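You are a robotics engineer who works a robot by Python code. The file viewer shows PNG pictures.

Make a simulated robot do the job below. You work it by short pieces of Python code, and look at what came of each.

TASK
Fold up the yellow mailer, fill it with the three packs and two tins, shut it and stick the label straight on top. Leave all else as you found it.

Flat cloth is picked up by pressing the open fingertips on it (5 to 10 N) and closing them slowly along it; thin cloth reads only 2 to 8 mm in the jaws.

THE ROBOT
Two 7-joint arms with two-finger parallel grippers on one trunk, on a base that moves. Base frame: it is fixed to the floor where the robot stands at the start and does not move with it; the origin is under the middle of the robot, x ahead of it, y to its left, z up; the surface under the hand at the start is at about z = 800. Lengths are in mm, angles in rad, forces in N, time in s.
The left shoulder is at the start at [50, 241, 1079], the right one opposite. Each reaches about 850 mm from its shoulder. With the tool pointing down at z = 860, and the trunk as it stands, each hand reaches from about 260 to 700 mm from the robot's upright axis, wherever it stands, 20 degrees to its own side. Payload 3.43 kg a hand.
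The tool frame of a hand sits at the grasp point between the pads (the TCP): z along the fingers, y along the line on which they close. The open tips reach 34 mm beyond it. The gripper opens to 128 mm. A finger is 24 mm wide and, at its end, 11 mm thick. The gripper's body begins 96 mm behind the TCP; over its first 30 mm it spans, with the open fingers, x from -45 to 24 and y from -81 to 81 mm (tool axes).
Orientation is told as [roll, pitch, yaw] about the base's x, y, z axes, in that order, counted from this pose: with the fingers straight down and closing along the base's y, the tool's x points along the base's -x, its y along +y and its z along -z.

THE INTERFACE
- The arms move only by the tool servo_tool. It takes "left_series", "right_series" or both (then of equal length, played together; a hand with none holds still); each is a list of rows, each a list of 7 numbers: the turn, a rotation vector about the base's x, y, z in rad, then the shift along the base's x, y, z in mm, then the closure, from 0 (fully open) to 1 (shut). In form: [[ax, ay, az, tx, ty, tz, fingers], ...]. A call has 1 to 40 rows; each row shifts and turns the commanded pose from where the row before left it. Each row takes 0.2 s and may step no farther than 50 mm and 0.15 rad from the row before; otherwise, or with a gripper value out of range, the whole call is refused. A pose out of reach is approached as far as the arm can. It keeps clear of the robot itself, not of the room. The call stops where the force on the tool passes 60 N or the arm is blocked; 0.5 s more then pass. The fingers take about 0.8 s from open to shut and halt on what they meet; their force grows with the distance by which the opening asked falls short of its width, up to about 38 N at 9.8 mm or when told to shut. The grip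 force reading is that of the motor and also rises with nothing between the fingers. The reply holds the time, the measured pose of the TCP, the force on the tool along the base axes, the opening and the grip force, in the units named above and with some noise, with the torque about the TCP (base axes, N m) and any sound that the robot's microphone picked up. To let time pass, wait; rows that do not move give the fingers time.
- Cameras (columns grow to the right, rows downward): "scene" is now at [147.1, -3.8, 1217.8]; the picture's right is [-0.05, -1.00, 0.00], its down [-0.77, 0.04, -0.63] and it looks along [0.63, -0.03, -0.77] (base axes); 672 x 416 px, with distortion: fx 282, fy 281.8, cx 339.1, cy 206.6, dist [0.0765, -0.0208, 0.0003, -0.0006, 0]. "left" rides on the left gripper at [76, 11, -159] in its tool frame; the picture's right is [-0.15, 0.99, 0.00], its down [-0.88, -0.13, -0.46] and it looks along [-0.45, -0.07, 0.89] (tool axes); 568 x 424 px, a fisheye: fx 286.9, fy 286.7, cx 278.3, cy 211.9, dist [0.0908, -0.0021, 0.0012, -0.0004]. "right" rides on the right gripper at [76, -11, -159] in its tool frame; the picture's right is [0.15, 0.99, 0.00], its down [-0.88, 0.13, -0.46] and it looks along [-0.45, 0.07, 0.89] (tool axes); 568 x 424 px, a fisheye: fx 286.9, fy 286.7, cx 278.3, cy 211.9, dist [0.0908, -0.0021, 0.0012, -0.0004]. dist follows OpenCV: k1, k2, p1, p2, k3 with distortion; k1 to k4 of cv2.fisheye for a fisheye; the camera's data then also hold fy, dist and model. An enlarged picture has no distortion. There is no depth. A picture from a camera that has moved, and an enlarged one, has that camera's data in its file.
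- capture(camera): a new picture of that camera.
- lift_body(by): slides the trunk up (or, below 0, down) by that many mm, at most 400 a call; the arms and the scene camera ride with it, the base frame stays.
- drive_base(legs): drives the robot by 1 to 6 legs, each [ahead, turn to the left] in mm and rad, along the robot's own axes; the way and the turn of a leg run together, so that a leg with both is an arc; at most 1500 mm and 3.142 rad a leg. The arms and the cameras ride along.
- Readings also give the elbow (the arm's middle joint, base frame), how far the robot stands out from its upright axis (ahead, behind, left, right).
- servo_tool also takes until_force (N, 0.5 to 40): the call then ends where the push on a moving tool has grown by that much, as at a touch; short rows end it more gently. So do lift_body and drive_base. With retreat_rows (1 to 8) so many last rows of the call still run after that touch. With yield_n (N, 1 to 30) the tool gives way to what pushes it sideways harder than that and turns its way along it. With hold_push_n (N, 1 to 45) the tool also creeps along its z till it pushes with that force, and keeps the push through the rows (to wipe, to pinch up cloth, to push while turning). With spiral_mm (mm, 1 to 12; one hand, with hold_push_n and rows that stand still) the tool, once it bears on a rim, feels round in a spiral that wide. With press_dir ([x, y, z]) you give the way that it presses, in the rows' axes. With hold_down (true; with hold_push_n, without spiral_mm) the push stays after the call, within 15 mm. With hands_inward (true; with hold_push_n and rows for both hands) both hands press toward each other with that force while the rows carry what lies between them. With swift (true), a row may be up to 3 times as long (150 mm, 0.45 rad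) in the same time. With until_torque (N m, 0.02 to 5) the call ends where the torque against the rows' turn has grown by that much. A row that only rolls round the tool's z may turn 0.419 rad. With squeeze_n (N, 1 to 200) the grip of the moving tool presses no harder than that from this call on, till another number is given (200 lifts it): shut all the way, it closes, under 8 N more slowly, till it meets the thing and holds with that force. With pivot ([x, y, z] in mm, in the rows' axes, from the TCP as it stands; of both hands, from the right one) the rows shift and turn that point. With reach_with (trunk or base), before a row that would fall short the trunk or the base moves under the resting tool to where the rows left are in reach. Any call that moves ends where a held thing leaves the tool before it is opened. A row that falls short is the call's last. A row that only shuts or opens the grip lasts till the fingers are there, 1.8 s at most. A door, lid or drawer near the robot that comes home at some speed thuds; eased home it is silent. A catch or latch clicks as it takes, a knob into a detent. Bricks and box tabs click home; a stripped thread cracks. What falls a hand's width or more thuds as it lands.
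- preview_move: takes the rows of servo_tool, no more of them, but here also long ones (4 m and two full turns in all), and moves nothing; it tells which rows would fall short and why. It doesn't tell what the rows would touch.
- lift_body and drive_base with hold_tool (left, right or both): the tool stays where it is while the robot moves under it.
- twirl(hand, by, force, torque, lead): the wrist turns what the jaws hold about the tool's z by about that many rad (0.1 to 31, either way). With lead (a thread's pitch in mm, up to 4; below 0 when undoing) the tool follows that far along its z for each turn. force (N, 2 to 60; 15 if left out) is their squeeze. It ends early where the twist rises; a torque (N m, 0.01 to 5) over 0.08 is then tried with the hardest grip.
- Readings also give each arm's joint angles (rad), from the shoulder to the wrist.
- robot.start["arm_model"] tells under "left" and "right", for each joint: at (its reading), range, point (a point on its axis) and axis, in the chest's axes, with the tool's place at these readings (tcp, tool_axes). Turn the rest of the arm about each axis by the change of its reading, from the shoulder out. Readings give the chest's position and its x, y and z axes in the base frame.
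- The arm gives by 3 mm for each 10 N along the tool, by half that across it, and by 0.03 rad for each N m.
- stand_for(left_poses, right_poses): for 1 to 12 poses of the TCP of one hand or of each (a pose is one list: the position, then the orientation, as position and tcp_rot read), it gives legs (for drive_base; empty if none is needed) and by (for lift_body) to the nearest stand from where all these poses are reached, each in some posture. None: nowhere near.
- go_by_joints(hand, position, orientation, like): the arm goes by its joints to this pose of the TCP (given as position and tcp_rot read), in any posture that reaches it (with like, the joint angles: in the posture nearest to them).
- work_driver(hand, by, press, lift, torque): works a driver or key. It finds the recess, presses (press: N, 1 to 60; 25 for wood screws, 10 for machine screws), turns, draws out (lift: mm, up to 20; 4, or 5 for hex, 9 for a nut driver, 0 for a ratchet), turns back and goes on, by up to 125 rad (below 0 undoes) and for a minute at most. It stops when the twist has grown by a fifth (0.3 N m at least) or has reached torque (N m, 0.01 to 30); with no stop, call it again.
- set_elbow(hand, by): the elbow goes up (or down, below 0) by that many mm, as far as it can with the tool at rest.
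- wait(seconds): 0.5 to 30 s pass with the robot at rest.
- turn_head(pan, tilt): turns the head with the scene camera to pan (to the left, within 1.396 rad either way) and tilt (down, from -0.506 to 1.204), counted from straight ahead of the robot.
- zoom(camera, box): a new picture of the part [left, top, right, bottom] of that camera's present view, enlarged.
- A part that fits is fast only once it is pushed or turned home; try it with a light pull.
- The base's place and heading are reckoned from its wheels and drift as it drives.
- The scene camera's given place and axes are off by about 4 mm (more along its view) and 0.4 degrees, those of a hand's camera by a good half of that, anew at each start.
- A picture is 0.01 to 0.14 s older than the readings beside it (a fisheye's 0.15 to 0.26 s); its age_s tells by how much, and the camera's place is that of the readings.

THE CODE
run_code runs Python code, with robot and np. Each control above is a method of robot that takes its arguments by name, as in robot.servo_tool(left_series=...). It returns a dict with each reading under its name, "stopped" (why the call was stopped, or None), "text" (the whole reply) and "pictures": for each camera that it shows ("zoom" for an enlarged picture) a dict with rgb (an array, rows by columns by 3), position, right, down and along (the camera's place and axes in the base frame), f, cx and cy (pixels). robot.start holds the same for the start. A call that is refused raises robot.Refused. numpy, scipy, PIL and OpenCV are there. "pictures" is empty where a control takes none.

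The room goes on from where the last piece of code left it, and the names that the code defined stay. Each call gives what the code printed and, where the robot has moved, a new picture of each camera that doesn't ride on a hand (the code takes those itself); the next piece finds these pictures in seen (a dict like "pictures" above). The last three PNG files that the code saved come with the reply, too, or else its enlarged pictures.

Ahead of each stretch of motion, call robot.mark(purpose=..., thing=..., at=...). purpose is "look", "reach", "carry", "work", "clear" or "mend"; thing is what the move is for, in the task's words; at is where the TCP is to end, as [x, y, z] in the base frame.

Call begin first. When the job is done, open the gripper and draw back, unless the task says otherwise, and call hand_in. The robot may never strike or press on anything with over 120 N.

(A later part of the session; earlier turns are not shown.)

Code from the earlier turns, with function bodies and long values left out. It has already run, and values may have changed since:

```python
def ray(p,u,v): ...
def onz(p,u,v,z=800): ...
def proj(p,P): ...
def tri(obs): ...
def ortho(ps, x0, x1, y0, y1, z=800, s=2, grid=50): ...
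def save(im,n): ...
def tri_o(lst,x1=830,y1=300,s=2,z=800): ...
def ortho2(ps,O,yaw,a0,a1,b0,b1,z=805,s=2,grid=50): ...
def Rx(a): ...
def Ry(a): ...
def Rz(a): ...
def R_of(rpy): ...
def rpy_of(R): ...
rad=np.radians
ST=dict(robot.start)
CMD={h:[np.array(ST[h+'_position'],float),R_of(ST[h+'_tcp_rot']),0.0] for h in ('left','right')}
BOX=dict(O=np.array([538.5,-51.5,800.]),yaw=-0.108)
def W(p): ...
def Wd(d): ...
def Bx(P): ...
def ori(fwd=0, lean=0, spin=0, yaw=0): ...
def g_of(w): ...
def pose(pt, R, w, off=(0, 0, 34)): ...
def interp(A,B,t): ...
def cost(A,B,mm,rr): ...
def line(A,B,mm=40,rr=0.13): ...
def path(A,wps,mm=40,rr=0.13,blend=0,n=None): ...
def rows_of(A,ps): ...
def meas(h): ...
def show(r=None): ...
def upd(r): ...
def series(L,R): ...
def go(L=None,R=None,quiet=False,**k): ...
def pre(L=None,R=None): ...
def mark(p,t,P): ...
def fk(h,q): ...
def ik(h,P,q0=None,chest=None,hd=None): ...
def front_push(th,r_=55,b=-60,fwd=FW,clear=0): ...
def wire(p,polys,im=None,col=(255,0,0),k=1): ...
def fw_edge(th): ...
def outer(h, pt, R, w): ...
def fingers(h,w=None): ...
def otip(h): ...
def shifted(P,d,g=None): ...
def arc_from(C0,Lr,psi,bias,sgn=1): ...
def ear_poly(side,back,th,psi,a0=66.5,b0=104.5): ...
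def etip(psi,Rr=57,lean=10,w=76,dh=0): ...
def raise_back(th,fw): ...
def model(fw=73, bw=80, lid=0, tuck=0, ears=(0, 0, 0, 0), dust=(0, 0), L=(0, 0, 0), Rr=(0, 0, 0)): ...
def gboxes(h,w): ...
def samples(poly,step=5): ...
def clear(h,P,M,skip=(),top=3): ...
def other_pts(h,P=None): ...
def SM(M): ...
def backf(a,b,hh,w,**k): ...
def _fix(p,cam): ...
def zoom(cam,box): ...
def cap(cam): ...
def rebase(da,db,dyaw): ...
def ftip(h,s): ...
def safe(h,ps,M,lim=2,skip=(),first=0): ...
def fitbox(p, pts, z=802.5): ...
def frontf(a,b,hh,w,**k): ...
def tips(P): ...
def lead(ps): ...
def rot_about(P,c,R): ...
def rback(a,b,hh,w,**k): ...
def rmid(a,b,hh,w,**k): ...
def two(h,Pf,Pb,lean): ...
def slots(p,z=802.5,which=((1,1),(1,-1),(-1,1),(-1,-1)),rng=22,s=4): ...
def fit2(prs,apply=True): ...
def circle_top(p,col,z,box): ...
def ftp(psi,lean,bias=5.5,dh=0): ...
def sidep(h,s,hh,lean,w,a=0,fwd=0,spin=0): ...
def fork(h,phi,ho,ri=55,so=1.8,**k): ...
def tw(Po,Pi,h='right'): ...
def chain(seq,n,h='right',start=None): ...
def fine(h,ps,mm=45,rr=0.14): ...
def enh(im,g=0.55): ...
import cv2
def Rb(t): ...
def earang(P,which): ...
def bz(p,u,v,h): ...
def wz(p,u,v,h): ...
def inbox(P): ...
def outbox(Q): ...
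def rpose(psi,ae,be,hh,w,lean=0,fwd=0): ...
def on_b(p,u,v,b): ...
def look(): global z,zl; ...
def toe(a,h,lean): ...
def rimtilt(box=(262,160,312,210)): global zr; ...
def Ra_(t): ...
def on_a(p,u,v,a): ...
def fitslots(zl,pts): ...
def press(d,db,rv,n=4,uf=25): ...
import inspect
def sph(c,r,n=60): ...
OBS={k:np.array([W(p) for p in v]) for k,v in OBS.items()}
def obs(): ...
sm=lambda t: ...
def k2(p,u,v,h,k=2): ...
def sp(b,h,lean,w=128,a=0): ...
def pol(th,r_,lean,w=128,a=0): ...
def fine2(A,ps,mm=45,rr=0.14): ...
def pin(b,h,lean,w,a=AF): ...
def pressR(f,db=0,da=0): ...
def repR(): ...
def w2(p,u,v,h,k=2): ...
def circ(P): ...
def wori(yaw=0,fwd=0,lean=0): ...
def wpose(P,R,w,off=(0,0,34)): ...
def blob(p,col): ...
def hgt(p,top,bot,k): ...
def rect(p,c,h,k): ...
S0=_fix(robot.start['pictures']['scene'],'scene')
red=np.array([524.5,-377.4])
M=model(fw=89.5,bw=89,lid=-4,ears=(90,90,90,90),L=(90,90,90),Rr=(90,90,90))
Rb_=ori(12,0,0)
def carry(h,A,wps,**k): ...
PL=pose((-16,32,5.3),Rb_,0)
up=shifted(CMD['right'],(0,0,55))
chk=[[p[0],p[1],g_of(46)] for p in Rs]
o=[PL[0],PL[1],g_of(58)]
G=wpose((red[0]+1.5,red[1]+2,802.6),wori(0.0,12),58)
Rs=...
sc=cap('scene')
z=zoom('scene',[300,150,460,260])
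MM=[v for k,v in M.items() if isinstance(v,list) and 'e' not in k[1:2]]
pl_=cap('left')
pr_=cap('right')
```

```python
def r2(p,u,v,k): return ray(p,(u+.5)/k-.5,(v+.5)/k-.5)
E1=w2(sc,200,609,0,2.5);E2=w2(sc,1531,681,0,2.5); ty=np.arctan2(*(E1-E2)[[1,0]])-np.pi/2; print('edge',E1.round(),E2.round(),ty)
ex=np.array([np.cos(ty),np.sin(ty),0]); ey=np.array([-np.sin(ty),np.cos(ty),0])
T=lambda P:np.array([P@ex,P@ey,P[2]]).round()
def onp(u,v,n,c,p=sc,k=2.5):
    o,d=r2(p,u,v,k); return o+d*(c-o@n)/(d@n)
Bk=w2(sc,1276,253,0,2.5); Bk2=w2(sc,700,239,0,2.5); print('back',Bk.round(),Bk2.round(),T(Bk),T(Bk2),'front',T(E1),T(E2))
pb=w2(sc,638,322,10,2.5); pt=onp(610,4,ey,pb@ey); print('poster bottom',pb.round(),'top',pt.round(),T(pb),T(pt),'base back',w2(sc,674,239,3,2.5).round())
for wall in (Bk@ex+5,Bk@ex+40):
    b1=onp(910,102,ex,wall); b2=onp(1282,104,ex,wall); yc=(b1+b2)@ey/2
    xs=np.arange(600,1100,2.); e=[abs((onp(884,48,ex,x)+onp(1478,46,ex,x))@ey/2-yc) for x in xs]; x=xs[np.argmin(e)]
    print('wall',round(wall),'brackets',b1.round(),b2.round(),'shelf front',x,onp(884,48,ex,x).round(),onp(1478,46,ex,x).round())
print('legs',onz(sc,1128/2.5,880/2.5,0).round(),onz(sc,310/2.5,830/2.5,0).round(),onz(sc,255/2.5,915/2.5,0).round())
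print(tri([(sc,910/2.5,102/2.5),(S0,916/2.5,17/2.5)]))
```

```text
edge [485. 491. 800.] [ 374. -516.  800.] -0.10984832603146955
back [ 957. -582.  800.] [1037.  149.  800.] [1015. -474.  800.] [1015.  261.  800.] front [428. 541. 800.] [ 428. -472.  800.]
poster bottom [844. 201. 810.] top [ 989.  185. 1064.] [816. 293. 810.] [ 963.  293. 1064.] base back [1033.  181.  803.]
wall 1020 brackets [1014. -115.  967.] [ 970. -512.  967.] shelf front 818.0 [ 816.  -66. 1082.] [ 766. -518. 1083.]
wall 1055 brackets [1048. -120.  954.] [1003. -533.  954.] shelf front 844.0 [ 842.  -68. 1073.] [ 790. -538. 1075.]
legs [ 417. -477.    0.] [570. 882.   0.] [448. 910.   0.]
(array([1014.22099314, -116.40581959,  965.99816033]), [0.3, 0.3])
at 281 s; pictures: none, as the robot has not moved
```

```python
print('shaft tip',tri([(sc,91/2.5,311/2.5),(S0,2/2.5,214/2.5)]))
print('brass top',tri([(sc,163/2.5,386/2.5),(S0,72/2.5,286/2.5)]),tri([(sc,163/2.5,386/2.5),(pl_,547,191)]))
print('knob',tri([(sc,268/2.5,458/2.5),(S0,200/2.5,380/2.5),(pl_,490,150)]))
print('elbows',ST['left_elbow'],ST['right_elbow'],ST['chest position'])
# probe own body
A=CMD['left']
for zz in (790,):
    ps=[wpose((420,120,900),wori(0,0),0),wpose((330,60,zz+30),wori(0,-35),0)]+[wpose((x,30,zz),wori(0,-50),0) for x in (250,200,170,140,110,80,50,20)]
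    r=robot.preview_move(**series(ps,None)); print(r['text'])
```

```text
shaft tip (array([671.49356224, 562.090981  , 945.75579459]), [1.2, 1.2])
brass top (array([572.97034451, 456.13176253, 950.64007579]), [1.5, 1.5]) (array([573.83879457, 458.11938336, 951.76297959]), [2.1, 2.1])
knob (array([587.59345895, 446.71490838, 864.05272481]), [2.0, 1.0, 1.3])
elbows [281.7, 450.1, 1158.0] [195.0, -503.0, 1088.8] [-0.2, 0.0, 1156.7]
left hand would fall short: row 7, 8, 9, 10 (row 7: the arm would meet the robot's body; short by 5.0 mm and 0.0 rad; no clear posture reaches the last pose from here; it does with the base -100.0 mm ahead and 0.0 to the left; with reach_with the robot looks for a place from which the rows are in reach)
at 281 s; pictures: scene
```

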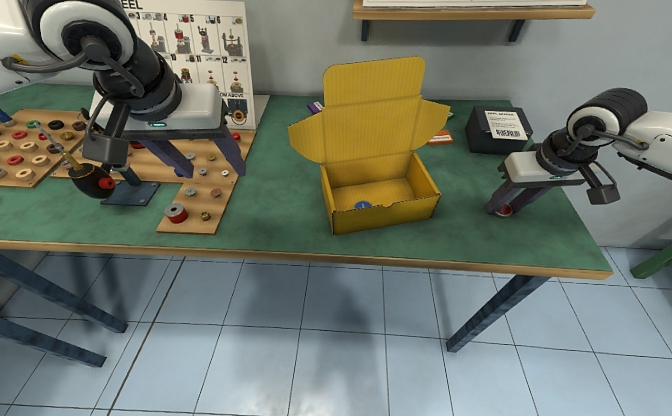

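```python
rebase(0,2.5,0)
PL=pose((-14,-33,6.0),Rb_,0)
up=shifted(CMD['right'],(0,0,70))
Rs=carry('right',CMD['right'],[up,pose((-42,-150,118),ori(12,0,-3),0),pose((-14,-33,118),Rb_,0),pose((-14,-33,22),Rb_,0)])+[pose((-14,-33,10),Rb_,0),PL]
chk=[[p[0],p[1],g_of(42)] for p in Rs]
if safe('right',chk,M,lim=8,skip=('base',)):
    mark('carry','red tin',PL)
    go(R=Rs)
    zr=zoom('right',[170,70,400,260]); save(cv2.resize(zr['rgb'],None,fx=1.5,fy=1.5),'r.png')
```

```text
[(116, 'o-1', 'fin+'), (107, 'o-1', 'fin+'), (75, 'i-1', 'tip+'), (45, 'i-1', 'tip+'), (33, 'i-1', 'tip+'), (38, 'i-1', 'tip-'), (35, 'i-1', 'tip-'), (42, 'i-1', 'tip-'), (36, 'f', 'tip+'), (28, 'f', 'fin+'), (25, 'f', 'fin+'), (24, 'f', 'fin+')]
every row is in reach
t 283.4 stopped: None
  left tip(box) [  3.  295.2 156.6] dcmd [ 0.7 -0.8 -3.3] drot [-0.002  0.003 -0.003] F(box) [ 0.4 -0.3  0.2] M [0.0, 0.01, 0.01] w 75.1 gf 0.1
  right tip(box) [-19.2 -33.8   5.5] dcmd [-5.2 -0.5 -0.5] drot [-0.009  0.    -0.007] F(box) [-1.8 -0.3  4.2] M [0.05, 0.04, 0.02] w 40.2 gf 17.2
  | right joints allow a turn about the tool's z of: [5.76, -0.698]
at 283 s; pictures: scene, r.png
```

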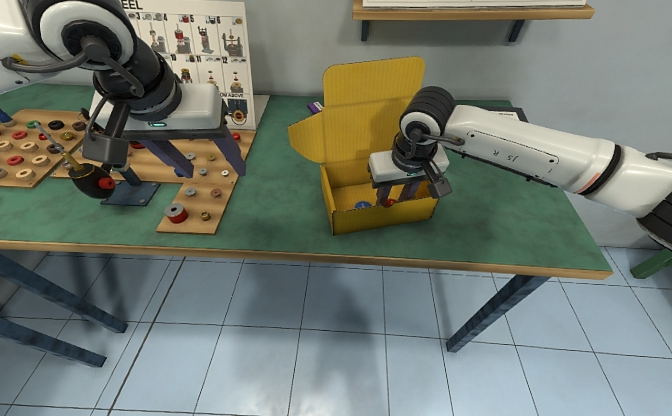

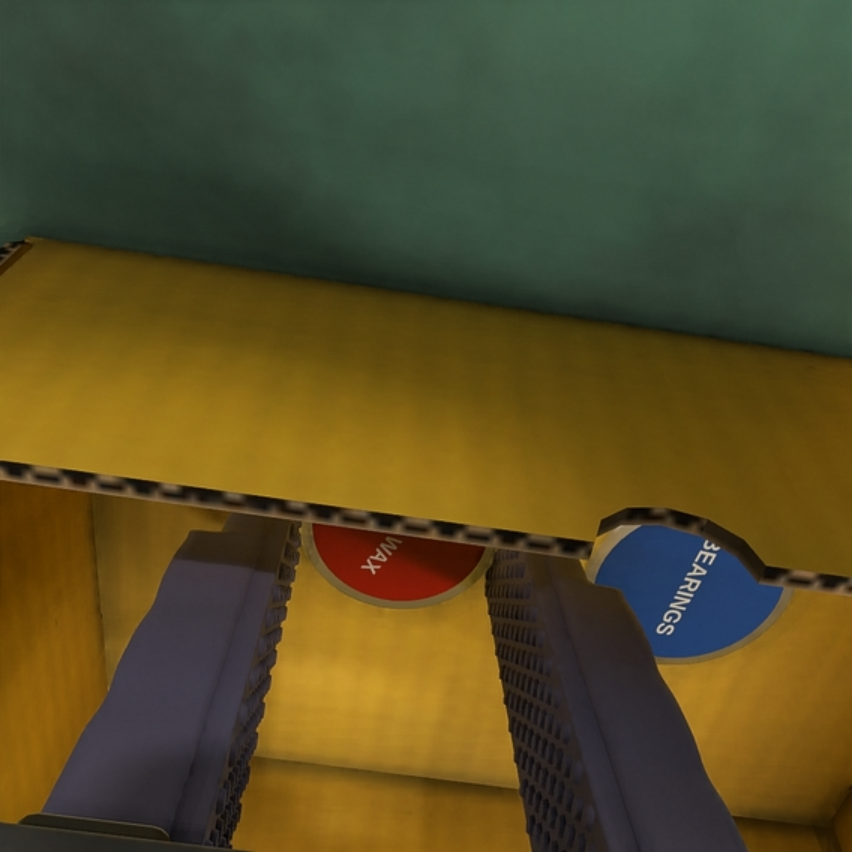

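```python
def Tw(tx,ty_,z): return tx*ex+ty_*ey+np.array([0,0,z])
def grid(f,*rs): return np.array([f(*v) for v in np.stack(np.meshgrid(*rs),-1).reshape(-1,len(rs))])
ar=lambda a,b,s=10: np.linspace(a,b,max(2,int(abs(b-a)/s)+1))
OBS['shelf']=np.vstack([grid(Tw,ar(818,1020),ar(24,-431),[1082]),grid(Tw,[818],ar(24,-431),[1100]),grid(Tw,[900],ar(10,-420,20),ar(1100,1400,20))])
OBS['brack']=np.vstack([grid(lambda t,y:Tw(1020-t*150,y,967+t*115),ar(0,1,0.08),[-3,-403])])
OBS['poster']=grid(lambda t,y:Tw(816+147*t,y,810+254*t),ar(0,1,0.035),ar(293,600,15))
OBS['pbase']=grid(Tw,ar(816,1010),ar(293,400,20),[806])
OBS['wall']=grid(Tw,[1018],ar(-600,400,20),ar(800,1200,20))
D0=np.array([721.6,-380.4,800]); du=np.array([824.4-721.6,-398.3+380.4,0]); dv=np.array([701.2-721.6,-494.9+380.4,0])
OBS['disp']=np.vstack([grid(lambda s,t:D0+s*du+t*dv+[0,0,76],ar(-0.3,1.05,0.08),ar(-0.03,1.03,0.08)),grid(lambda s,z_:D0+s*du-0.03*dv+[0,0,z_],ar(0,1.05,0.08),ar(0,76)),grid(lambda t,z_:D0+t*dv+[0,0,z_],ar(0,1,0.08),ar(0,76))])
OBS['knob']=sph((587,447,864),16); OBS['reel']=np.vstack([sph((585,480,890),45),sph((573,457,950),12),sph((620,510,950),10)])
OBS['parts']=np.vstack([sph(w2(sc,590,340,25,2.5),16),sph(w2(S0,480,222,70,2.5),20),sph(w2(S0,435,255,45,2.5),14),sph(w2(S0,560,322,30,2.5),22)])
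print(w2(S0,480,222,70,2.5).round(),w2(S0,497,285,10,2.5).round(),w2(sc,590,340,25,2.5).round())
def allM():
    M_=model(fw=89.5,bw=89,lid=-4,ears=(90,90,90,90),L=(90,90,90),Rr=(90,90,90)); M_.update(obs()); return M_
M=allM()
def armclear(h,P,M_,q0=None,chest=None):
    q,e=ik(h,P,q0,chest); ch=np.array(ST['chest position'] if chest is None else chest); pts=[p+ch for p in fk(h,q)[2]]
    el,wr=pts[3],pts[5]; seg=[(el+(wr-el)*t,52) for t in np.linspace(0,1,9)]+[(wr,58),(el,65)]
    res=[]
    for nm,poly in M_.items():
        if nm.startswith('slot'): continue
        S=(poly if isinstance(poly,np.ndarray) else samples(poly))@Rz(BOX['yaw']).T+BOX['O']
        res.append((round(min(np.linalg.norm(S-c,axis=1).min()-r for c,r in seg)),nm))
    return q,round(e,1),el.round(),wr.round(),sorted(res)[:2]
orange=np.array([784,-309.]); green=np.array([899,-345.]); purple=np.array([946,27.])
for d in (230,):
    ch=np.array(ST['chest position'])+[d,0,0]
    for nm,h,c,opts in (('orange','right',orange,[(2,20),(2,26)]),('green','right',green,[(-48,38),(-48,42)]),('purple','left',purple,[(-64,15),(-64,22),(-55,28),(-50,33)])):
        for az,t in opts:
            P=wpose((*c,800+1+12*np.sin(rad(t))),wori(rad(az),t),90 if nm!='purple' else 75)
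            q,e,el,wr,cl=armclear(h,P,M,None,ch)
            print(d,nm,az,t,'e',e,q.round(2),'el',el,'wr',wr,cl,clear(h,P,M,top=2))
```

```text
[805. 308. 870.] [797. 314. 810.] [791. 241. 825.]
230 orange 2 20 e 0.0 [ 1.11  0.99 -1.27  1.71 -2.05  1.25 -2.44] el [ 450. -489. 1080.] wr [ 692. -312. 1059.] [(41, 'shelf'), (50, 'd-1')] [(6, 'disp', 'fin-'), (16, 'disp', 'tip-')]
230 orange 2 26 e 0.0 [ 1.08  1.05 -1.29  1.81 -2.16  1.15 -2.35] el [ 433. -500. 1081.] wr [ 666. -313. 1049.] [(37, 'd-1'), (68, 'shelf')] [(4, 'disp', 'fin-'), (8, 'd-1', 'hous')]
230 green -48 38 e 0.0 [ 1.19  0.54 -1.35  1.2  -2.55  1.43 -1.58] el [ 537. -384. 1058.] wr [ 788. -221. 1021.] [(4, 'shelf'), (24, 'd-1')] [(-4, 'shelf', 'wrist'), (23, 'disp', 'fin-')]
230 green -48 42 e 0.0 [ 1.17  0.54 -1.37  1.23 -2.63  1.45 -1.53] el [ 535. -383. 1052.] wr [ 778. -211. 1009.] [(11, 'd-1'), (18, 'shelf')] [(6, 'shelf', 'wrist'), (24, 'disp', 'fin-')]
230 purple -64 15 e 92.6 [ 1.64  0.1  -2.18  1.03 -1.57  0.68 -2.98] el [ 590.  255. 1167.] wr [ 789.   70. 1039.] [(86, 'shelf'), (110, 'tuck')] [(17, 'wall', 'hous'), (18, 'wall', 'rail')]
230 purple -64 22 e 84.9 [ 1.65  0.15 -2.2   1.08 -1.57  0.55 -2.98] el [ 588.  272. 1168.] wr [ 786.   91. 1031.] [(109, 'shelf'), (117, 'd1')] [(8, 'poster', 'cam'), (26, 'wall', 'hous')]
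230 purple -55 28 e 59.1 [ 1.58  0.2  -2.08  1.05 -1.57  0.57 -2.98] el [ 587.  285. 1150.] wr [ 795.  104. 1031.] [(118, 'poster'), (121, 'shelf')] [(18, 'poster', 'hous'), (27, 'poster', 'cam')]
230 purple -50 33 e 41.9 [ 1.55  0.23 -2.03  1.04 -1.57  0.53 -2.98] el [ 585.  295. 1140.] wr [ 797.  117. 1025.] [(107, 'poster'), (128, 'd1')] [(8, 'poster', 'hous'), (37, 'poster', 'cam')]
at 283 s; pictures: none, as the robot has not moved
```

```python
d=255; ch=np.array(ST['chest position'])+[d,0,0]
def gp(c,az,t,w,dz=0): return wpose((*c,800+0.5+12*np.sin(rad(t))+dz),wori(rad(az),t),w)
for nm,h,c,opts in (('orange','right',orange+[0,2],[(2,18),(2,22)]),('green','right',green,[(-48,40),(-48,43)]),('purple','left',purple,[(8,22),(12,20),(12,24),(16,18),(20,14)])):
    for az,t in opts:
        P=gp(c,az,t,82 if nm!='purple' else 66)
        q,e,el,wr,cl=armclear(h,P,M,None,ch)
        print(nm,az,t,'e',e,q.round(2),'el',el,'wr',wr,cl,clear(h,P,M,top=2))
sh=lambda P:[P[0]-np.array([d,0,0]),P[1],P[2]]
def prev(h,ps):
    r=robot.preview_move(**series([sh(p) for p in ps] if h=='left' else None,[sh(p) for p in ps] if h=='right' else None)); print(r['text'])
prev('right',[gp(orange,2,20,82,120),gp(orange,2,20,82),gp(orange,2,20,82,120),pose((10,-25,120),ori(20,0,0),69),pose((34,-25,8),ori(20,0,0),69),pose((10,-25,120),ori(20,0,0),69),gp(orange,-10,35,82,80),gp(green,-48,42,82),gp(orange,-10,35,82,80),pose((10,-25,120),ori(30,0,0),69),pose((34,-25,20),ori(30,0,0),69)])
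prev('left',[gp(purple,12,22,66,60),gp(purple,12,22,66),gp(purple,12,22,66,60),pose((0,200,140),ori(22,0,0),40),pose((0,50,120),ori(22,0,0),40),pose((30,50,8),ori(22,0,0),40)])
```

```text
orange 2 18 e 0.0 [ 1.11  1.03 -1.28  1.79 -2.03  1.28 -2.4 ] el [ 466. -496. 1083.] wr [ 701. -310. 1061.] [(32, 'shelf'), (53, 'd-1')] [(12, 'disp', 'fin-'), (22, 'disp', 'tip-')]
orange 2 22 e 0.0 [ 1.08  1.07 -1.29  1.86 -2.1   1.21 -2.35] el [ 454. -503. 1084.] wr [ 683. -310. 1055.] [(43, 'd-1'), (51, 'shelf')] [(11, 'disp', 'fin-'), (14, 'd-1', 'wrist')]
green -48 40 e 0.0 [ 1.14  0.6  -1.34  1.36 -2.61  1.5  -1.51] el [ 548. -401. 1050.] wr [ 783. -216. 1015.] [(11, 'shelf'), (20, 'd-1')] [(2, 'shelf', 'wrist'), (27, 'disp', 'fin-')]
green -48 43 e 0.0 [ 1.14  0.6  -1.38  1.38 -2.66  1.5  -1.46] el [ 549. -400. 1050.] wr [ 776. -208. 1006.] [(12, 'd-1'), (22, 'shelf')] [(10, 'shelf', 'wrist'), (28, 'disp', 'fin-')]
purple 8 22 e 0.0 [ 1.38 -0.11 -1.55  0.58 -2.02  1.19 -2.23] el [ 605.  187. 1099.] wr [ 846.   13. 1055.] [(28, 'shelf'), (58, 'brack')] [(29, 'shelf', 'wrist'), (55, 'brack', 'hous')]
purple 12 20 e 0.0 [ 1.39 -0.21 -1.53  0.38 -1.98  1.2  -2.27] el [ 599.  157. 1102.] wr [ 856.    8. 1058.] [(23, 'shelf'), (51, 'brack')] [(19, 'shelf', 'wrist'), (50, 'brack', 'hous')]
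purple 12 24 e 0.0 [ 1.38 -0.11 -1.57  0.61 -2.06  1.19 -2.11] el [ 605.  187. 1098.] wr [ 839.    4. 1052.] [(20, 'shelf'), (52, 'brack')] [(19, 'shelf', 'wrist'), (53, 'brack', 'hous')]
purple 16 18 e 3.8 [ 1.39 -0.33 -1.47  0.13 -1.97  1.18 -2.34] el [ 587.  122. 1108.] wr [ 861.    7. 1060.] [(22, 'shelf'), (49, 'brack')] [(13, 'shelf', 'wrist'), (48, 'brack', 'hous')]
purple 20 14 e 14.7 [ 1.39 -0.32 -1.39  0.13 -2.01  1.21 -2.3 ] el [ 589.  126. 1110.] wr [ 864.   14. 1064.] [(28, 'shelf'), (56, 'brack')] [(16, 'shelf', 'wrist'), (45, 'brack', 'wrist')]
right hand would fall short: row 4, 5, 6, 7, 10, 11 (row 4: joint 4 at its end (1 is at the shoulder); short by 55.0 mm and 0.017 rad; the last pose is in reach with the trunk moved by 50.0 mm; with reach_with the robot looks for a place from which the rows are in reach)
left hand would fall short: row 4, 5, 6 (row 4: the arm would meet the robot's body; short by 45.0 mm and 0.0 rad; another posture of the arm reaches the last pose; with reach_with the robot looks for a place from which the rows are in reach)
at 283 s; pictures: scene
```

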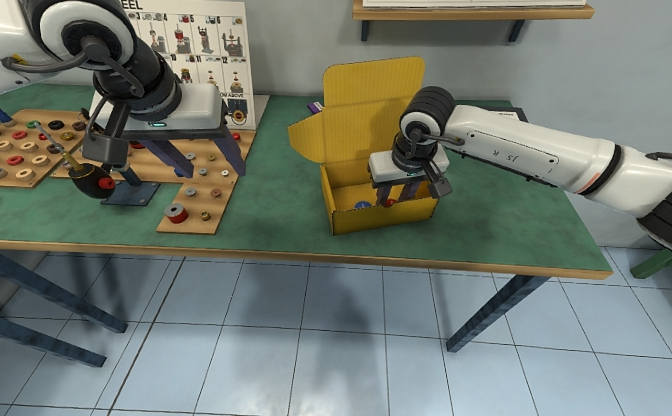

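```python
o=pose((-16.5,-33.5,7.3),Rb_,52)
ride=wpose((540,-345,915),wori(rad(2),22),82)
Rs=[o]+carry('right',o,[pose((-16,-33,108),Rb_,52),pose((-30,-160,116),ori(16,0,-3),66),ride])
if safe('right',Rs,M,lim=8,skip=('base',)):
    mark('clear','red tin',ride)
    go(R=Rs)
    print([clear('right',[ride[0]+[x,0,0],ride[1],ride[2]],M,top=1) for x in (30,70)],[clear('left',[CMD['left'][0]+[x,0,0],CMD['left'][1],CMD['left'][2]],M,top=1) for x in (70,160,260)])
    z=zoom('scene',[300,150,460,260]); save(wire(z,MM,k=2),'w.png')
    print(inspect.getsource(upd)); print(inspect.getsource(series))
```

```text
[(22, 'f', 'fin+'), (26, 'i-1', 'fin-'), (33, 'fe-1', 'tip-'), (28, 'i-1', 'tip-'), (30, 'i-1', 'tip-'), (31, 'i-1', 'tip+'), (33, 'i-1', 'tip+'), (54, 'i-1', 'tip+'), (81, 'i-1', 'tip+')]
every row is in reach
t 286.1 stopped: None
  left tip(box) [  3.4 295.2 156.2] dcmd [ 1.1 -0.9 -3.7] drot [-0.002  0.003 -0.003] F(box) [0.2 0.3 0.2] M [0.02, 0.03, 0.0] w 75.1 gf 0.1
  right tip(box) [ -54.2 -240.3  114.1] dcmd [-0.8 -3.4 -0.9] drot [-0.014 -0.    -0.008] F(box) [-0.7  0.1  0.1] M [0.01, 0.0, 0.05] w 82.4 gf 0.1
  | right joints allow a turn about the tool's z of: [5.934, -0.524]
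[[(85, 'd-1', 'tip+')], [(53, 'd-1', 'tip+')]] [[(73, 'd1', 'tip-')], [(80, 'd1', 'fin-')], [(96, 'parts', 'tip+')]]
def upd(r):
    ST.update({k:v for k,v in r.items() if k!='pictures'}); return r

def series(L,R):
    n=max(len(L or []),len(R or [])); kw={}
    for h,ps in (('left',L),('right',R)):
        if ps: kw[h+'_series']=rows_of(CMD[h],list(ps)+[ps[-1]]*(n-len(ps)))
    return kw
at 286 s; pictures: scene, w.png
```

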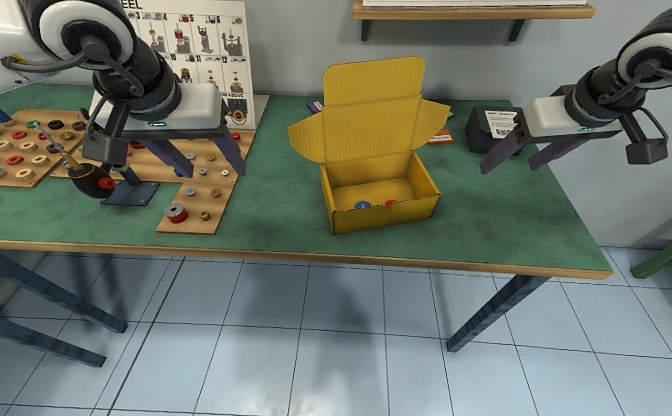

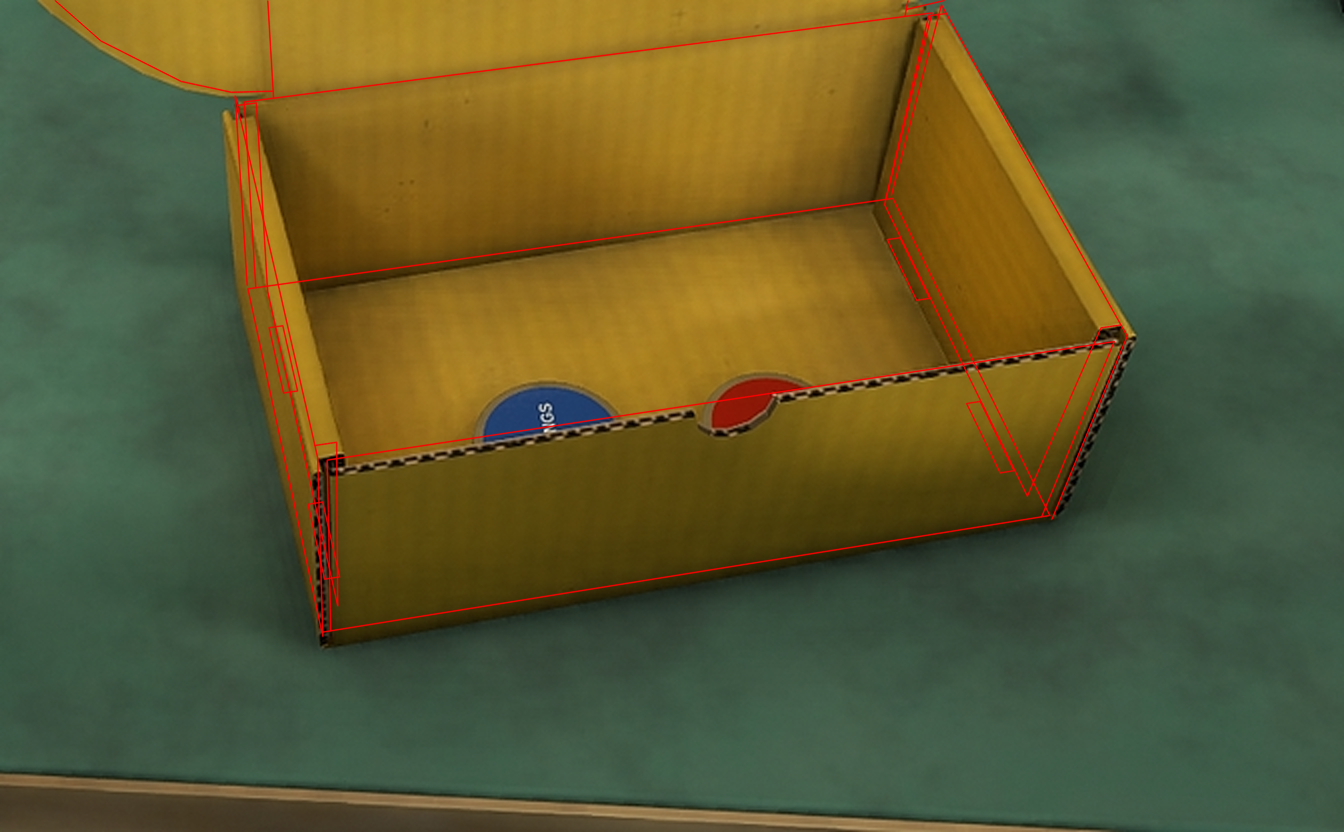

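```python
def drive(legs,**k):
    x0,y0,h0=ST['robot x, y, heading']
    r=upd(robot.drive_base(legs=legs,**k))
    x1,y1,h1=ST['robot x, y, heading']; Rm=Rz(h1-h0)
    for h in CMD:
        if k.get('hold_tool') in (h,'both'): continue
        P,R,g=CMD[h]; CMD[h]=[Rm@(P-np.array([x0,y0,0]))+np.array([x1,y1,0]),Rm@R,g]
    print(ST['robot x, y, heading'],ST['chest position']); show(r); return r
print(ST['robot x, y, heading'])
robot.mark(purpose='reach',thing='orange pack',at=[784,-307,836])
drive([[70,0]])
z=zoom('scene',[300,160,480,290]); save(wire(z,MM,k=2),'w.png')
pr_=cap('right'); save(cv2.resize(pr_['rgb'],None,fx=2,fy=2),'r.png')
```

```text
[-1.0, -1.2, -0.003]
[67.7, -0.8, -0.004] [69.1, 1.3, 1157.4]
t 287.4 stopped: None
  left tip(box) [ 69.6 286.3 156.3] dcmd [-0.9  0.1 -3.6] drot [-0.002  0.003 -0.002] F(box) [-0.  -0.8 -0.2] M [-0.03, 0.02, 0.0] w 75.1 gf 0.0
  right tip(box) [  14.7 -249.6  116.5] dcmd [ 0.5 -2.9  1.5] drot [-0.014 -0.    -0.006] F(box) [ 1.3  0.1 -0.1] M [-0.02, 0.01, -0.04] w 82.4 gf 0.1
at 287 s; pictures: scene, w.png, r.png
```

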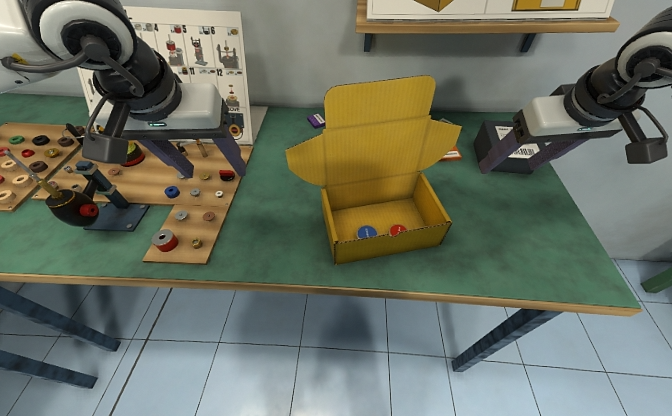

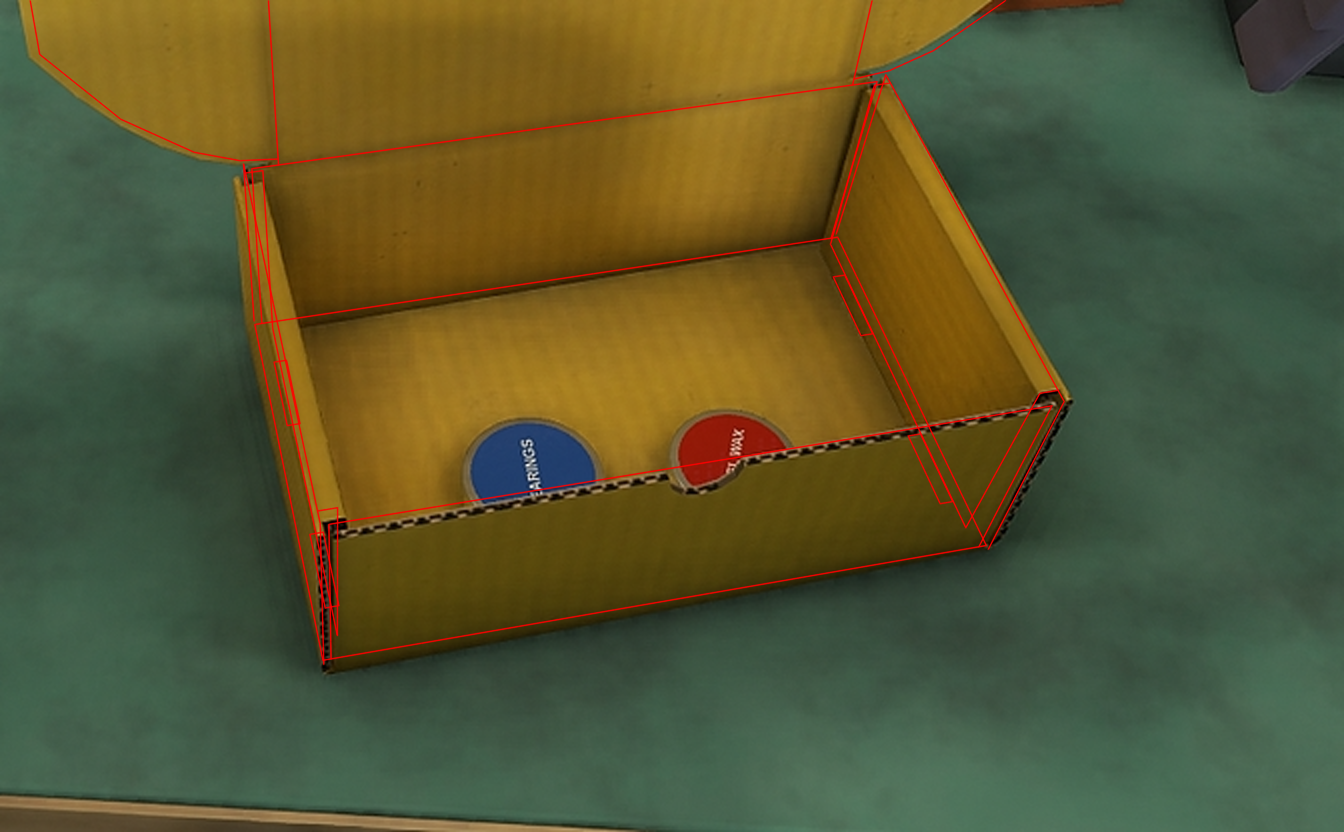

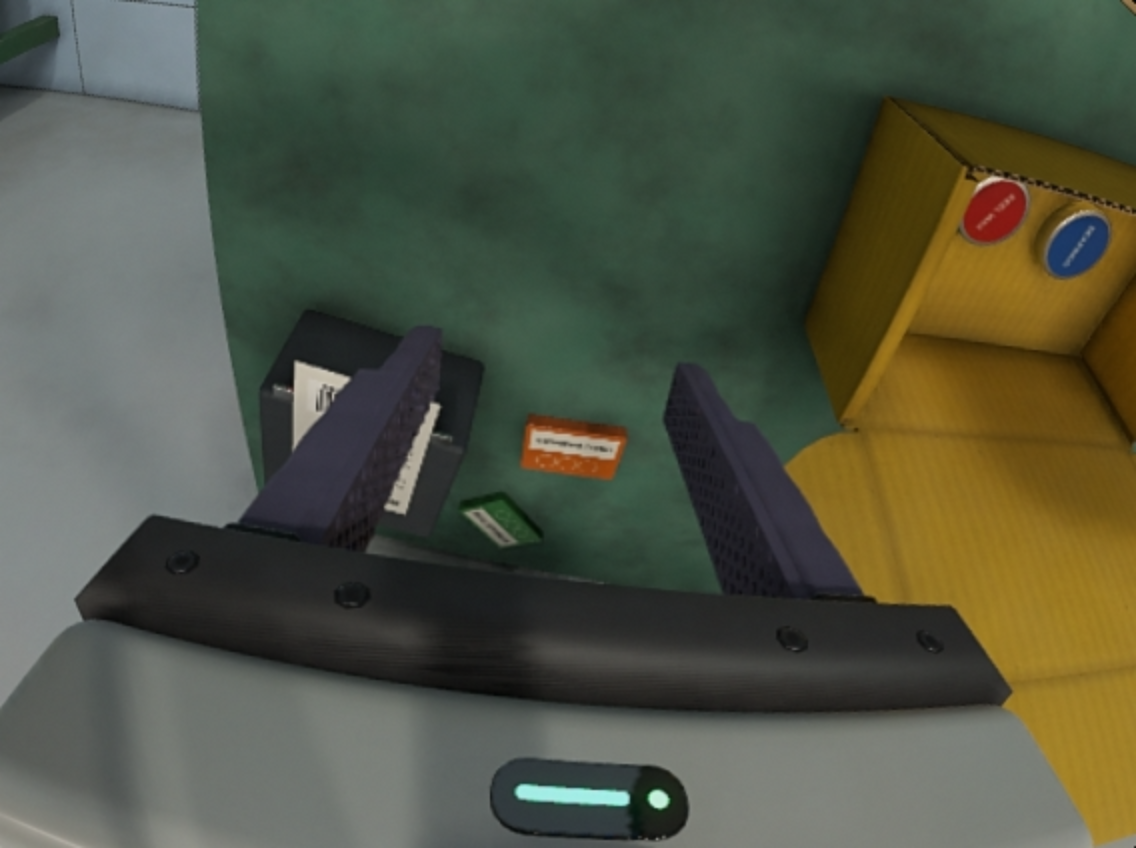

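```python
zr=zoom('right',[215,185,325,295]); save(cv2.resize(zr['rgb'],None,fx=2,fy=2,interpolation=cv2.INTER_CUBIC),'r.png')
im=ortho2(zr,np.zeros(3),0,720,960,-420,-240,z=810,s=4,grid=20); save(im,'o.png')
```

```text
at 287 s; pictures: r.png, o.png
```

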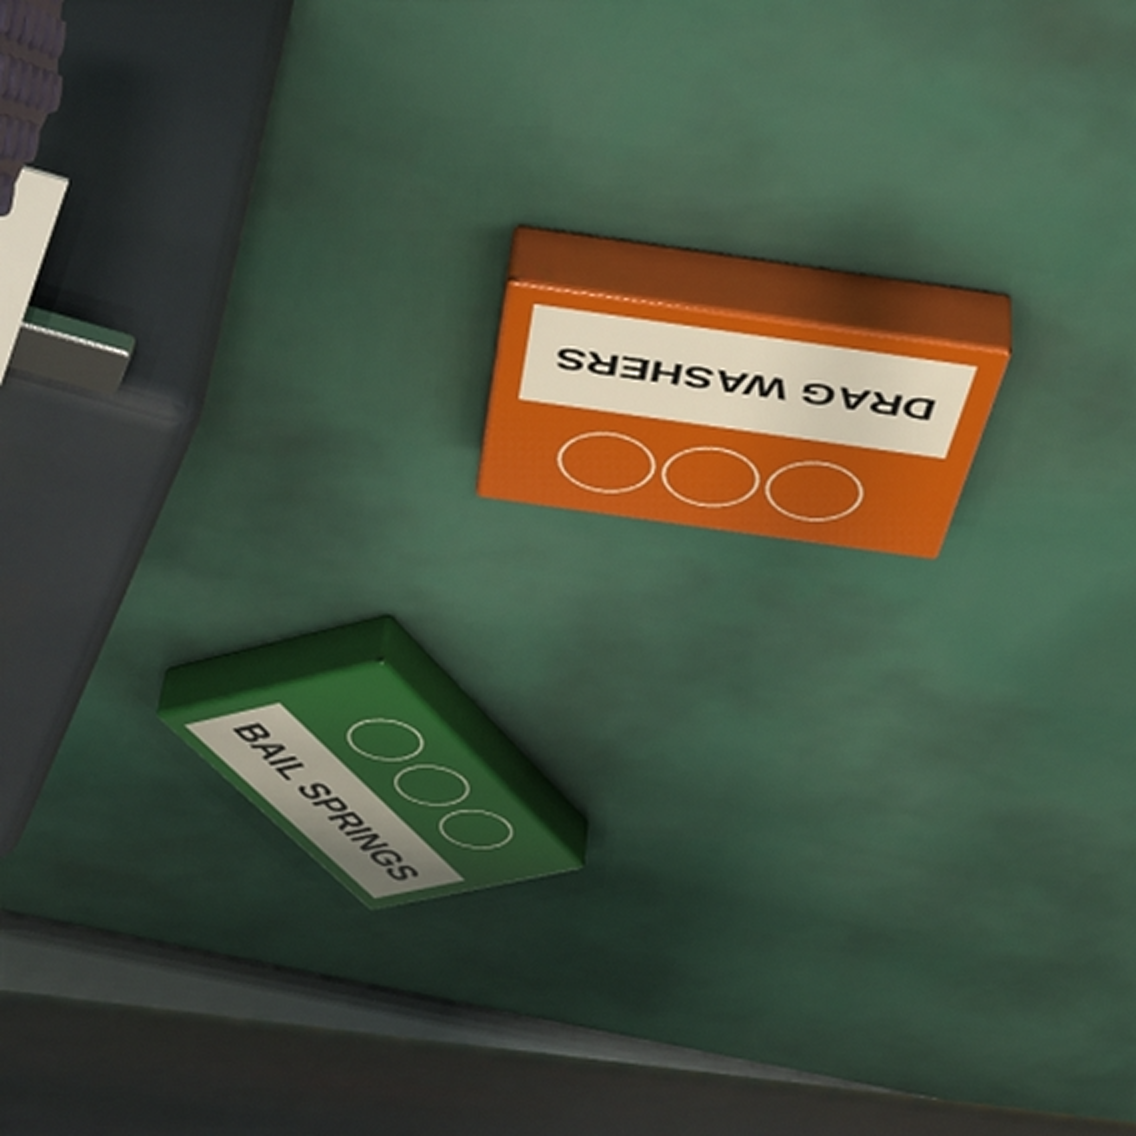

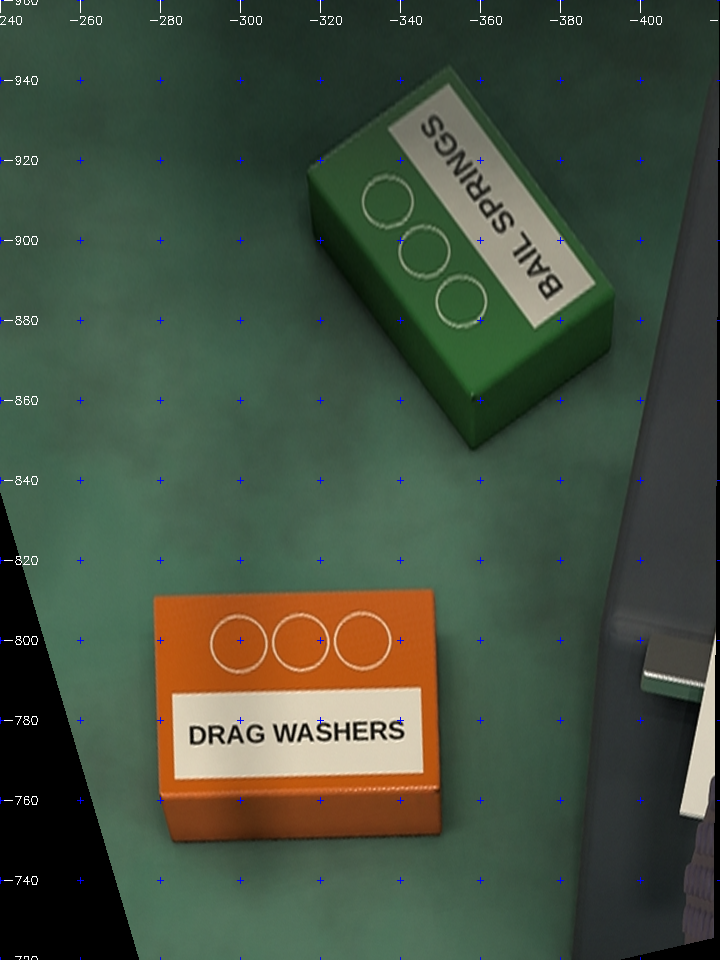

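```python
orange=np.array([786.5,-313.]); green=np.array([901,-353.])
Ro=wori(rad(1.5),22)
Hv=wpose((orange[0]-14,orange[1]+3,845),Ro,82)
Rs=path(CMD['right'],[wpose((715,-325,900),Ro,82),Hv],mm=40,blend=30)
for p in Rs: print(armclear('right',p,M)[1:])
if safe('right',Rs,M,lim=8):
    mark('reach','orange pack',gp(orange,1.5,22,82))
    go(R=Rs)
    zr=zoom('right',[190,90,380,280]); im=ortho2(zr,np.zeros(3),0,720,960,-420,-240,z=810,s=4,grid=20); save(im,'o.png'); save(zr['rgb'],'r.png')
    m=meas('right'); print([(m[0]+m[1]@np.array([0,s*41,34])).round(1) for s in (-1,1)])
```

```text
(np.float64(0.0), array([ 290., -495., 1110.]), array([ 544., -341., 1160.]), [(161, 'tuck'), (177, 'd-1')])
(np.float64(0.0), array([ 318., -473., 1107.]), array([ 581., -334., 1155.]), [(137, 'tuck'), (154, 'd-1')])
(np.float64(0.0), array([ 344., -448., 1104.]), array([ 616., -327., 1144.]), [(115, 'tuck'), (118, 'shelf')])
(np.float64(0.0), array([ 363., -423., 1098.]), array([ 645., -320., 1121.]), [(86, 'shelf'), (95, 'tuck')])
(np.float64(0.0), array([ 382., -393., 1092.]), array([ 671., -313., 1096.]), [(58, 'shelf'), (77, 'd-1')])
[(29, 'd-1', 'fin+'), (16, 'd-1', 'fin+'), (13, 'disp', 'tip-'), (8, 'disp', 'tip-'), (11, 'disp', 'fin-')]
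every row is in reach
t 288.8 stopped: None
  left tip(box) [ 69.5 286.3 156.8] dcmd [-1.   0.1 -3.1] drot [-0.002  0.003 -0.002] F(box) [ 0.  -0.5 -0.4] M [0.0, 0.0, -0.04] w 75.1 gf 0.0
  right tip(box) [ 180.6 -239.    47.2] dcmd [-1.  -4.2  2.3] drot [-0.008  0.003 -0.004] F(box) [-0.4  0.6 -0.1] M [-0.02, -0.01, -0.05] w 82.4 gf 0.1
  | right joints allow a turn about the tool's z of: [6.109, -0.175]
[array([ 773. , -355.6,  847.6]), array([ 771.1, -273.6,  846.9])]
at 289 s; pictures: scene, o.png, r.png
```

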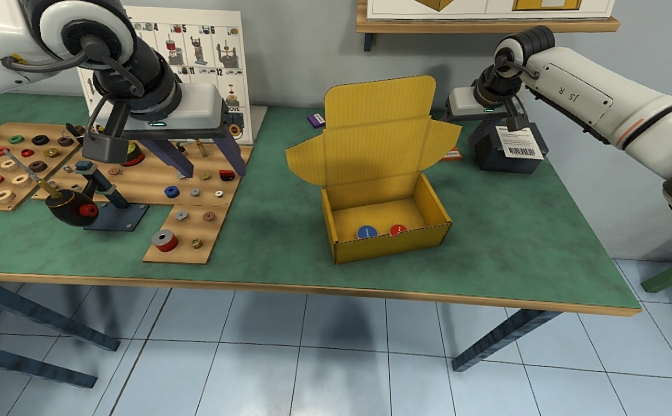

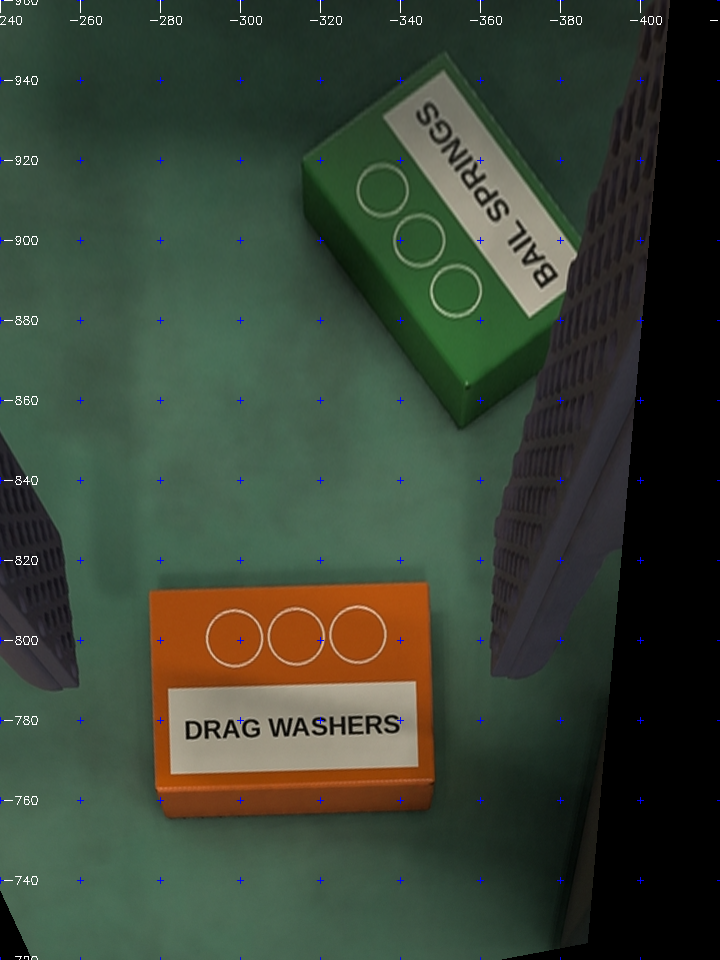

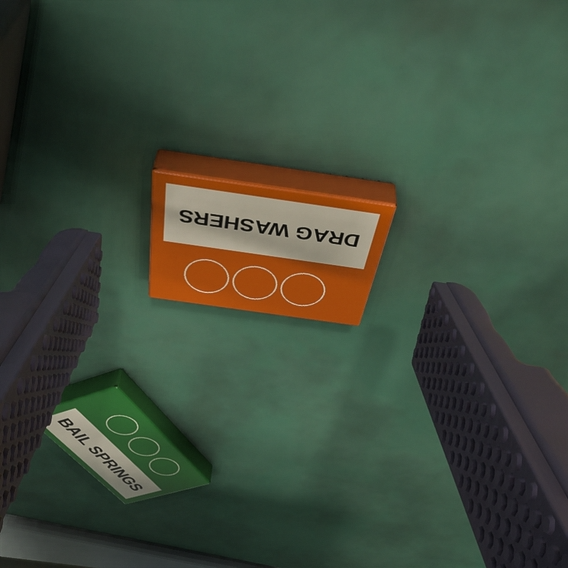

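```python
orange=np.array([788.5,-313.]); green=np.array([905.5,-354.])
G=wpose((793.5,-309,804.3),Ro,82)
Rs=[interp(CMD['right'],G,t) for t in (0.45,0.82,1,1)]+[[G[0],G[1],1.0]]
go(R=Rs,squeeze_n=18)
m=meas('right'); print((m[0]+m[1]@np.array([0,0,34])).round(1))
zr=zoom('right',[190,90,380,280]); save(zr['rgb'],'r.png')
```

```text
t 291.1 stopped: None
  left tip(box) [ 69.6 286.5 156.6] dcmd [-0.8  0.3 -3.3] drot [-0.002  0.003 -0.002] F(box) [-0.5 -0.  -0.5] M [0.0, -0.02, 0.03] w 75.1 gf 0.2
  right tip(box) [ 204.5 -240.6    5.3] dcmd [ 1.9 -3.8  1. ] drot [-0.009  0.001 -0.003] F(box) [0.  0.3 0.4] M [-0.02, -0.01, -0.02] w 68.5 gf 17.0
  | right joints allow a turn about the tool's z of: [6.109, 0.0]
[ 795.9 -312.8  805.3]
at 291 s; pictures: scene, r.png
```

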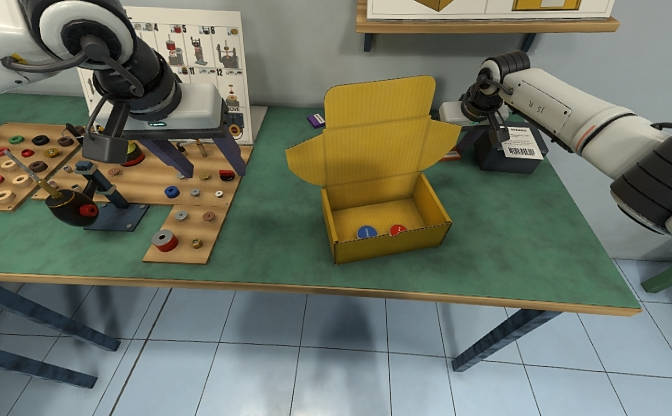

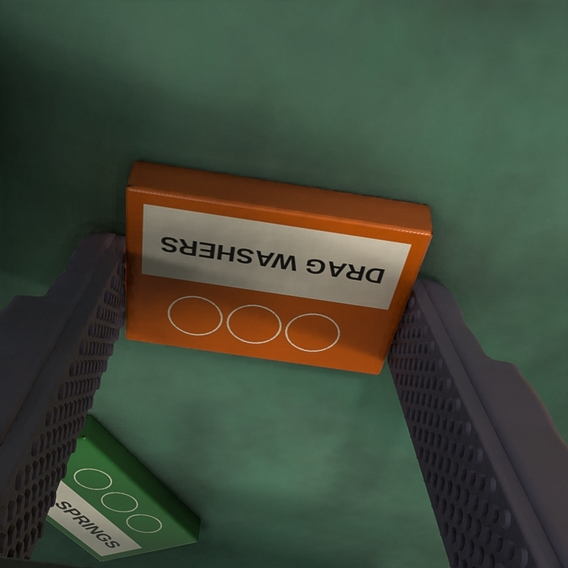

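```python
for nm,uv in (('blue far',(527,418)),('red far',(728,409)),('back floor',(560,283))): print(nm,np.round(k2(z,*uv,12.5 if 'far' in nm else 2.5),1))
Rp=ori(22,0,0)
PL=pose((44.5,-27,8.3),Rp,0)
wps=[wpose((778,-309,850),Ro,0),wpose((715,-322,905),Ro,0),wpose((610,-335,920),Ro,0),pose((0,-150,122),Rp,0),pose((30,-27,120),Rp,0),pose((41,-27,30),Rp,0)]
Rs=path(CMD['right'],wps,mm=42,blend=30)+[pose((44,-27,15),Rp,0),PL]
chk=[[p[0],p[1],g_of(69)] for p in Rs]
print([tips(p)[0] for p in Rs]); print([armclear('right',p,M)[4][0] for p in Rs])
ok=safe('right',chk,M,lim=8,skip=('base',))
```

```text
blue far [ 2.4 26.  12.5]
red far [ -6.5 -39.5  12.5]
back floor [63.9 -2.5  2.5]
[[188.0, -235.0, 42.0], [162.0, -236.0, 72.0], [131.0, -238.0, 96.0], [93.0, -238.0, 109.0], [54.0, -237.0, 115.0], [18.0, -223.0, 120.0], [7.0, -185.0, 121.0], [4.0, -144.0, 122.0], [11.0, -105.0, 121.0], [20.0, -66.0, 121.0], [30.0, -31.0, 109.0], [36.0, -27.0, 70.0], [41.0, -27.0, 30.0], [44.0, -27.0, 15.0], [44.0, -27.0, 8.0]]
[(52, 'shelf'), (79, 'shelf'), (112, 'tuck'), (133, 'tuck'), (157, 'tuck'), (175, 'tuck'), (168, 'tuck'), (159, 'tuck'), (145, 'tuck'), (133, 'tuck'), (118, 'tuck'), (98, 'tuck'), (87, 'tuck'), (82, 'tuck'), (81, 'tuck')]
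[(18, 'disp', 'fin-'), (19, 'disp', 'tip-'), (18, 'disp', 'tip-'), (17, 'd-1', 'fin+'), (28, 'd-1', 'fin+'), (42, 'd-1', 'tip+'), (47, 'i-1', 'tip+'), (36, 'i-1', 'tip+'), (48, 'i-1', 'tip-'), (35, 'i-1', 'tip-'), (29, 'lid', 'tip+'), (20, 'b', 'tip+'), (14, 'b', 'tip+'), (11, 'b', 'tip+'), (11, 'b', 'tip+')]
every row is in reach
at 291 s; pictures: scene
```

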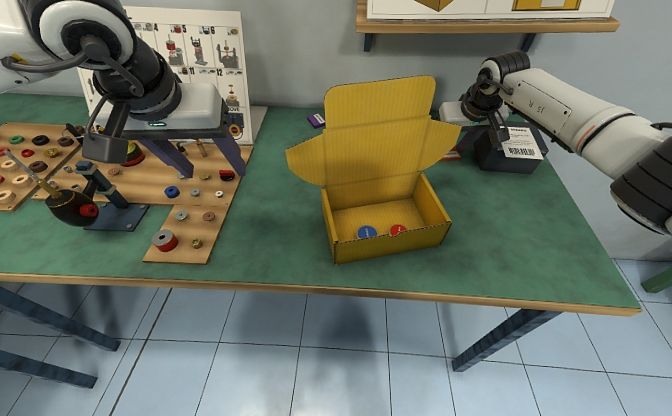

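```python
Rs[-1]=PL=pose((43.5,-26,8.3),Rp,0); Rs[-2]=pose((43,-26,15),Rp,0)
mark('carry','orange pack',PL)
go(R=Rs)
zr=zoom('right',[170,70,400,260]); save(cv2.resize(zr['rgb'],None,fx=1.5,fy=1.5),'r.png')
```

```text
t 294.4 stopped: None
  left tip(box) [ 69.8 285.1 157.6] dcmd [-0.6 -1.1 -2.3] drot [-0.002  0.003 -0.002] F(box) [ 0.   1.5 -0.1] M [-0.02, 0.02, -0.01] w 75.1 gf 0.1
  right tip(box) [ 46.3 -27.4  11.2] dcmd [ 2.8 -1.1  2.9] drot [-0.007 -0.001 -0.006] F(box) [-0.6 -0.1  3.8] M [0.06, 0.14, 0.03] w 68.5 gf 16.6
  | right joints allow a turn about the tool's z of: [5.585, -1.047]
at 294 s; pictures: scene, r.png
```

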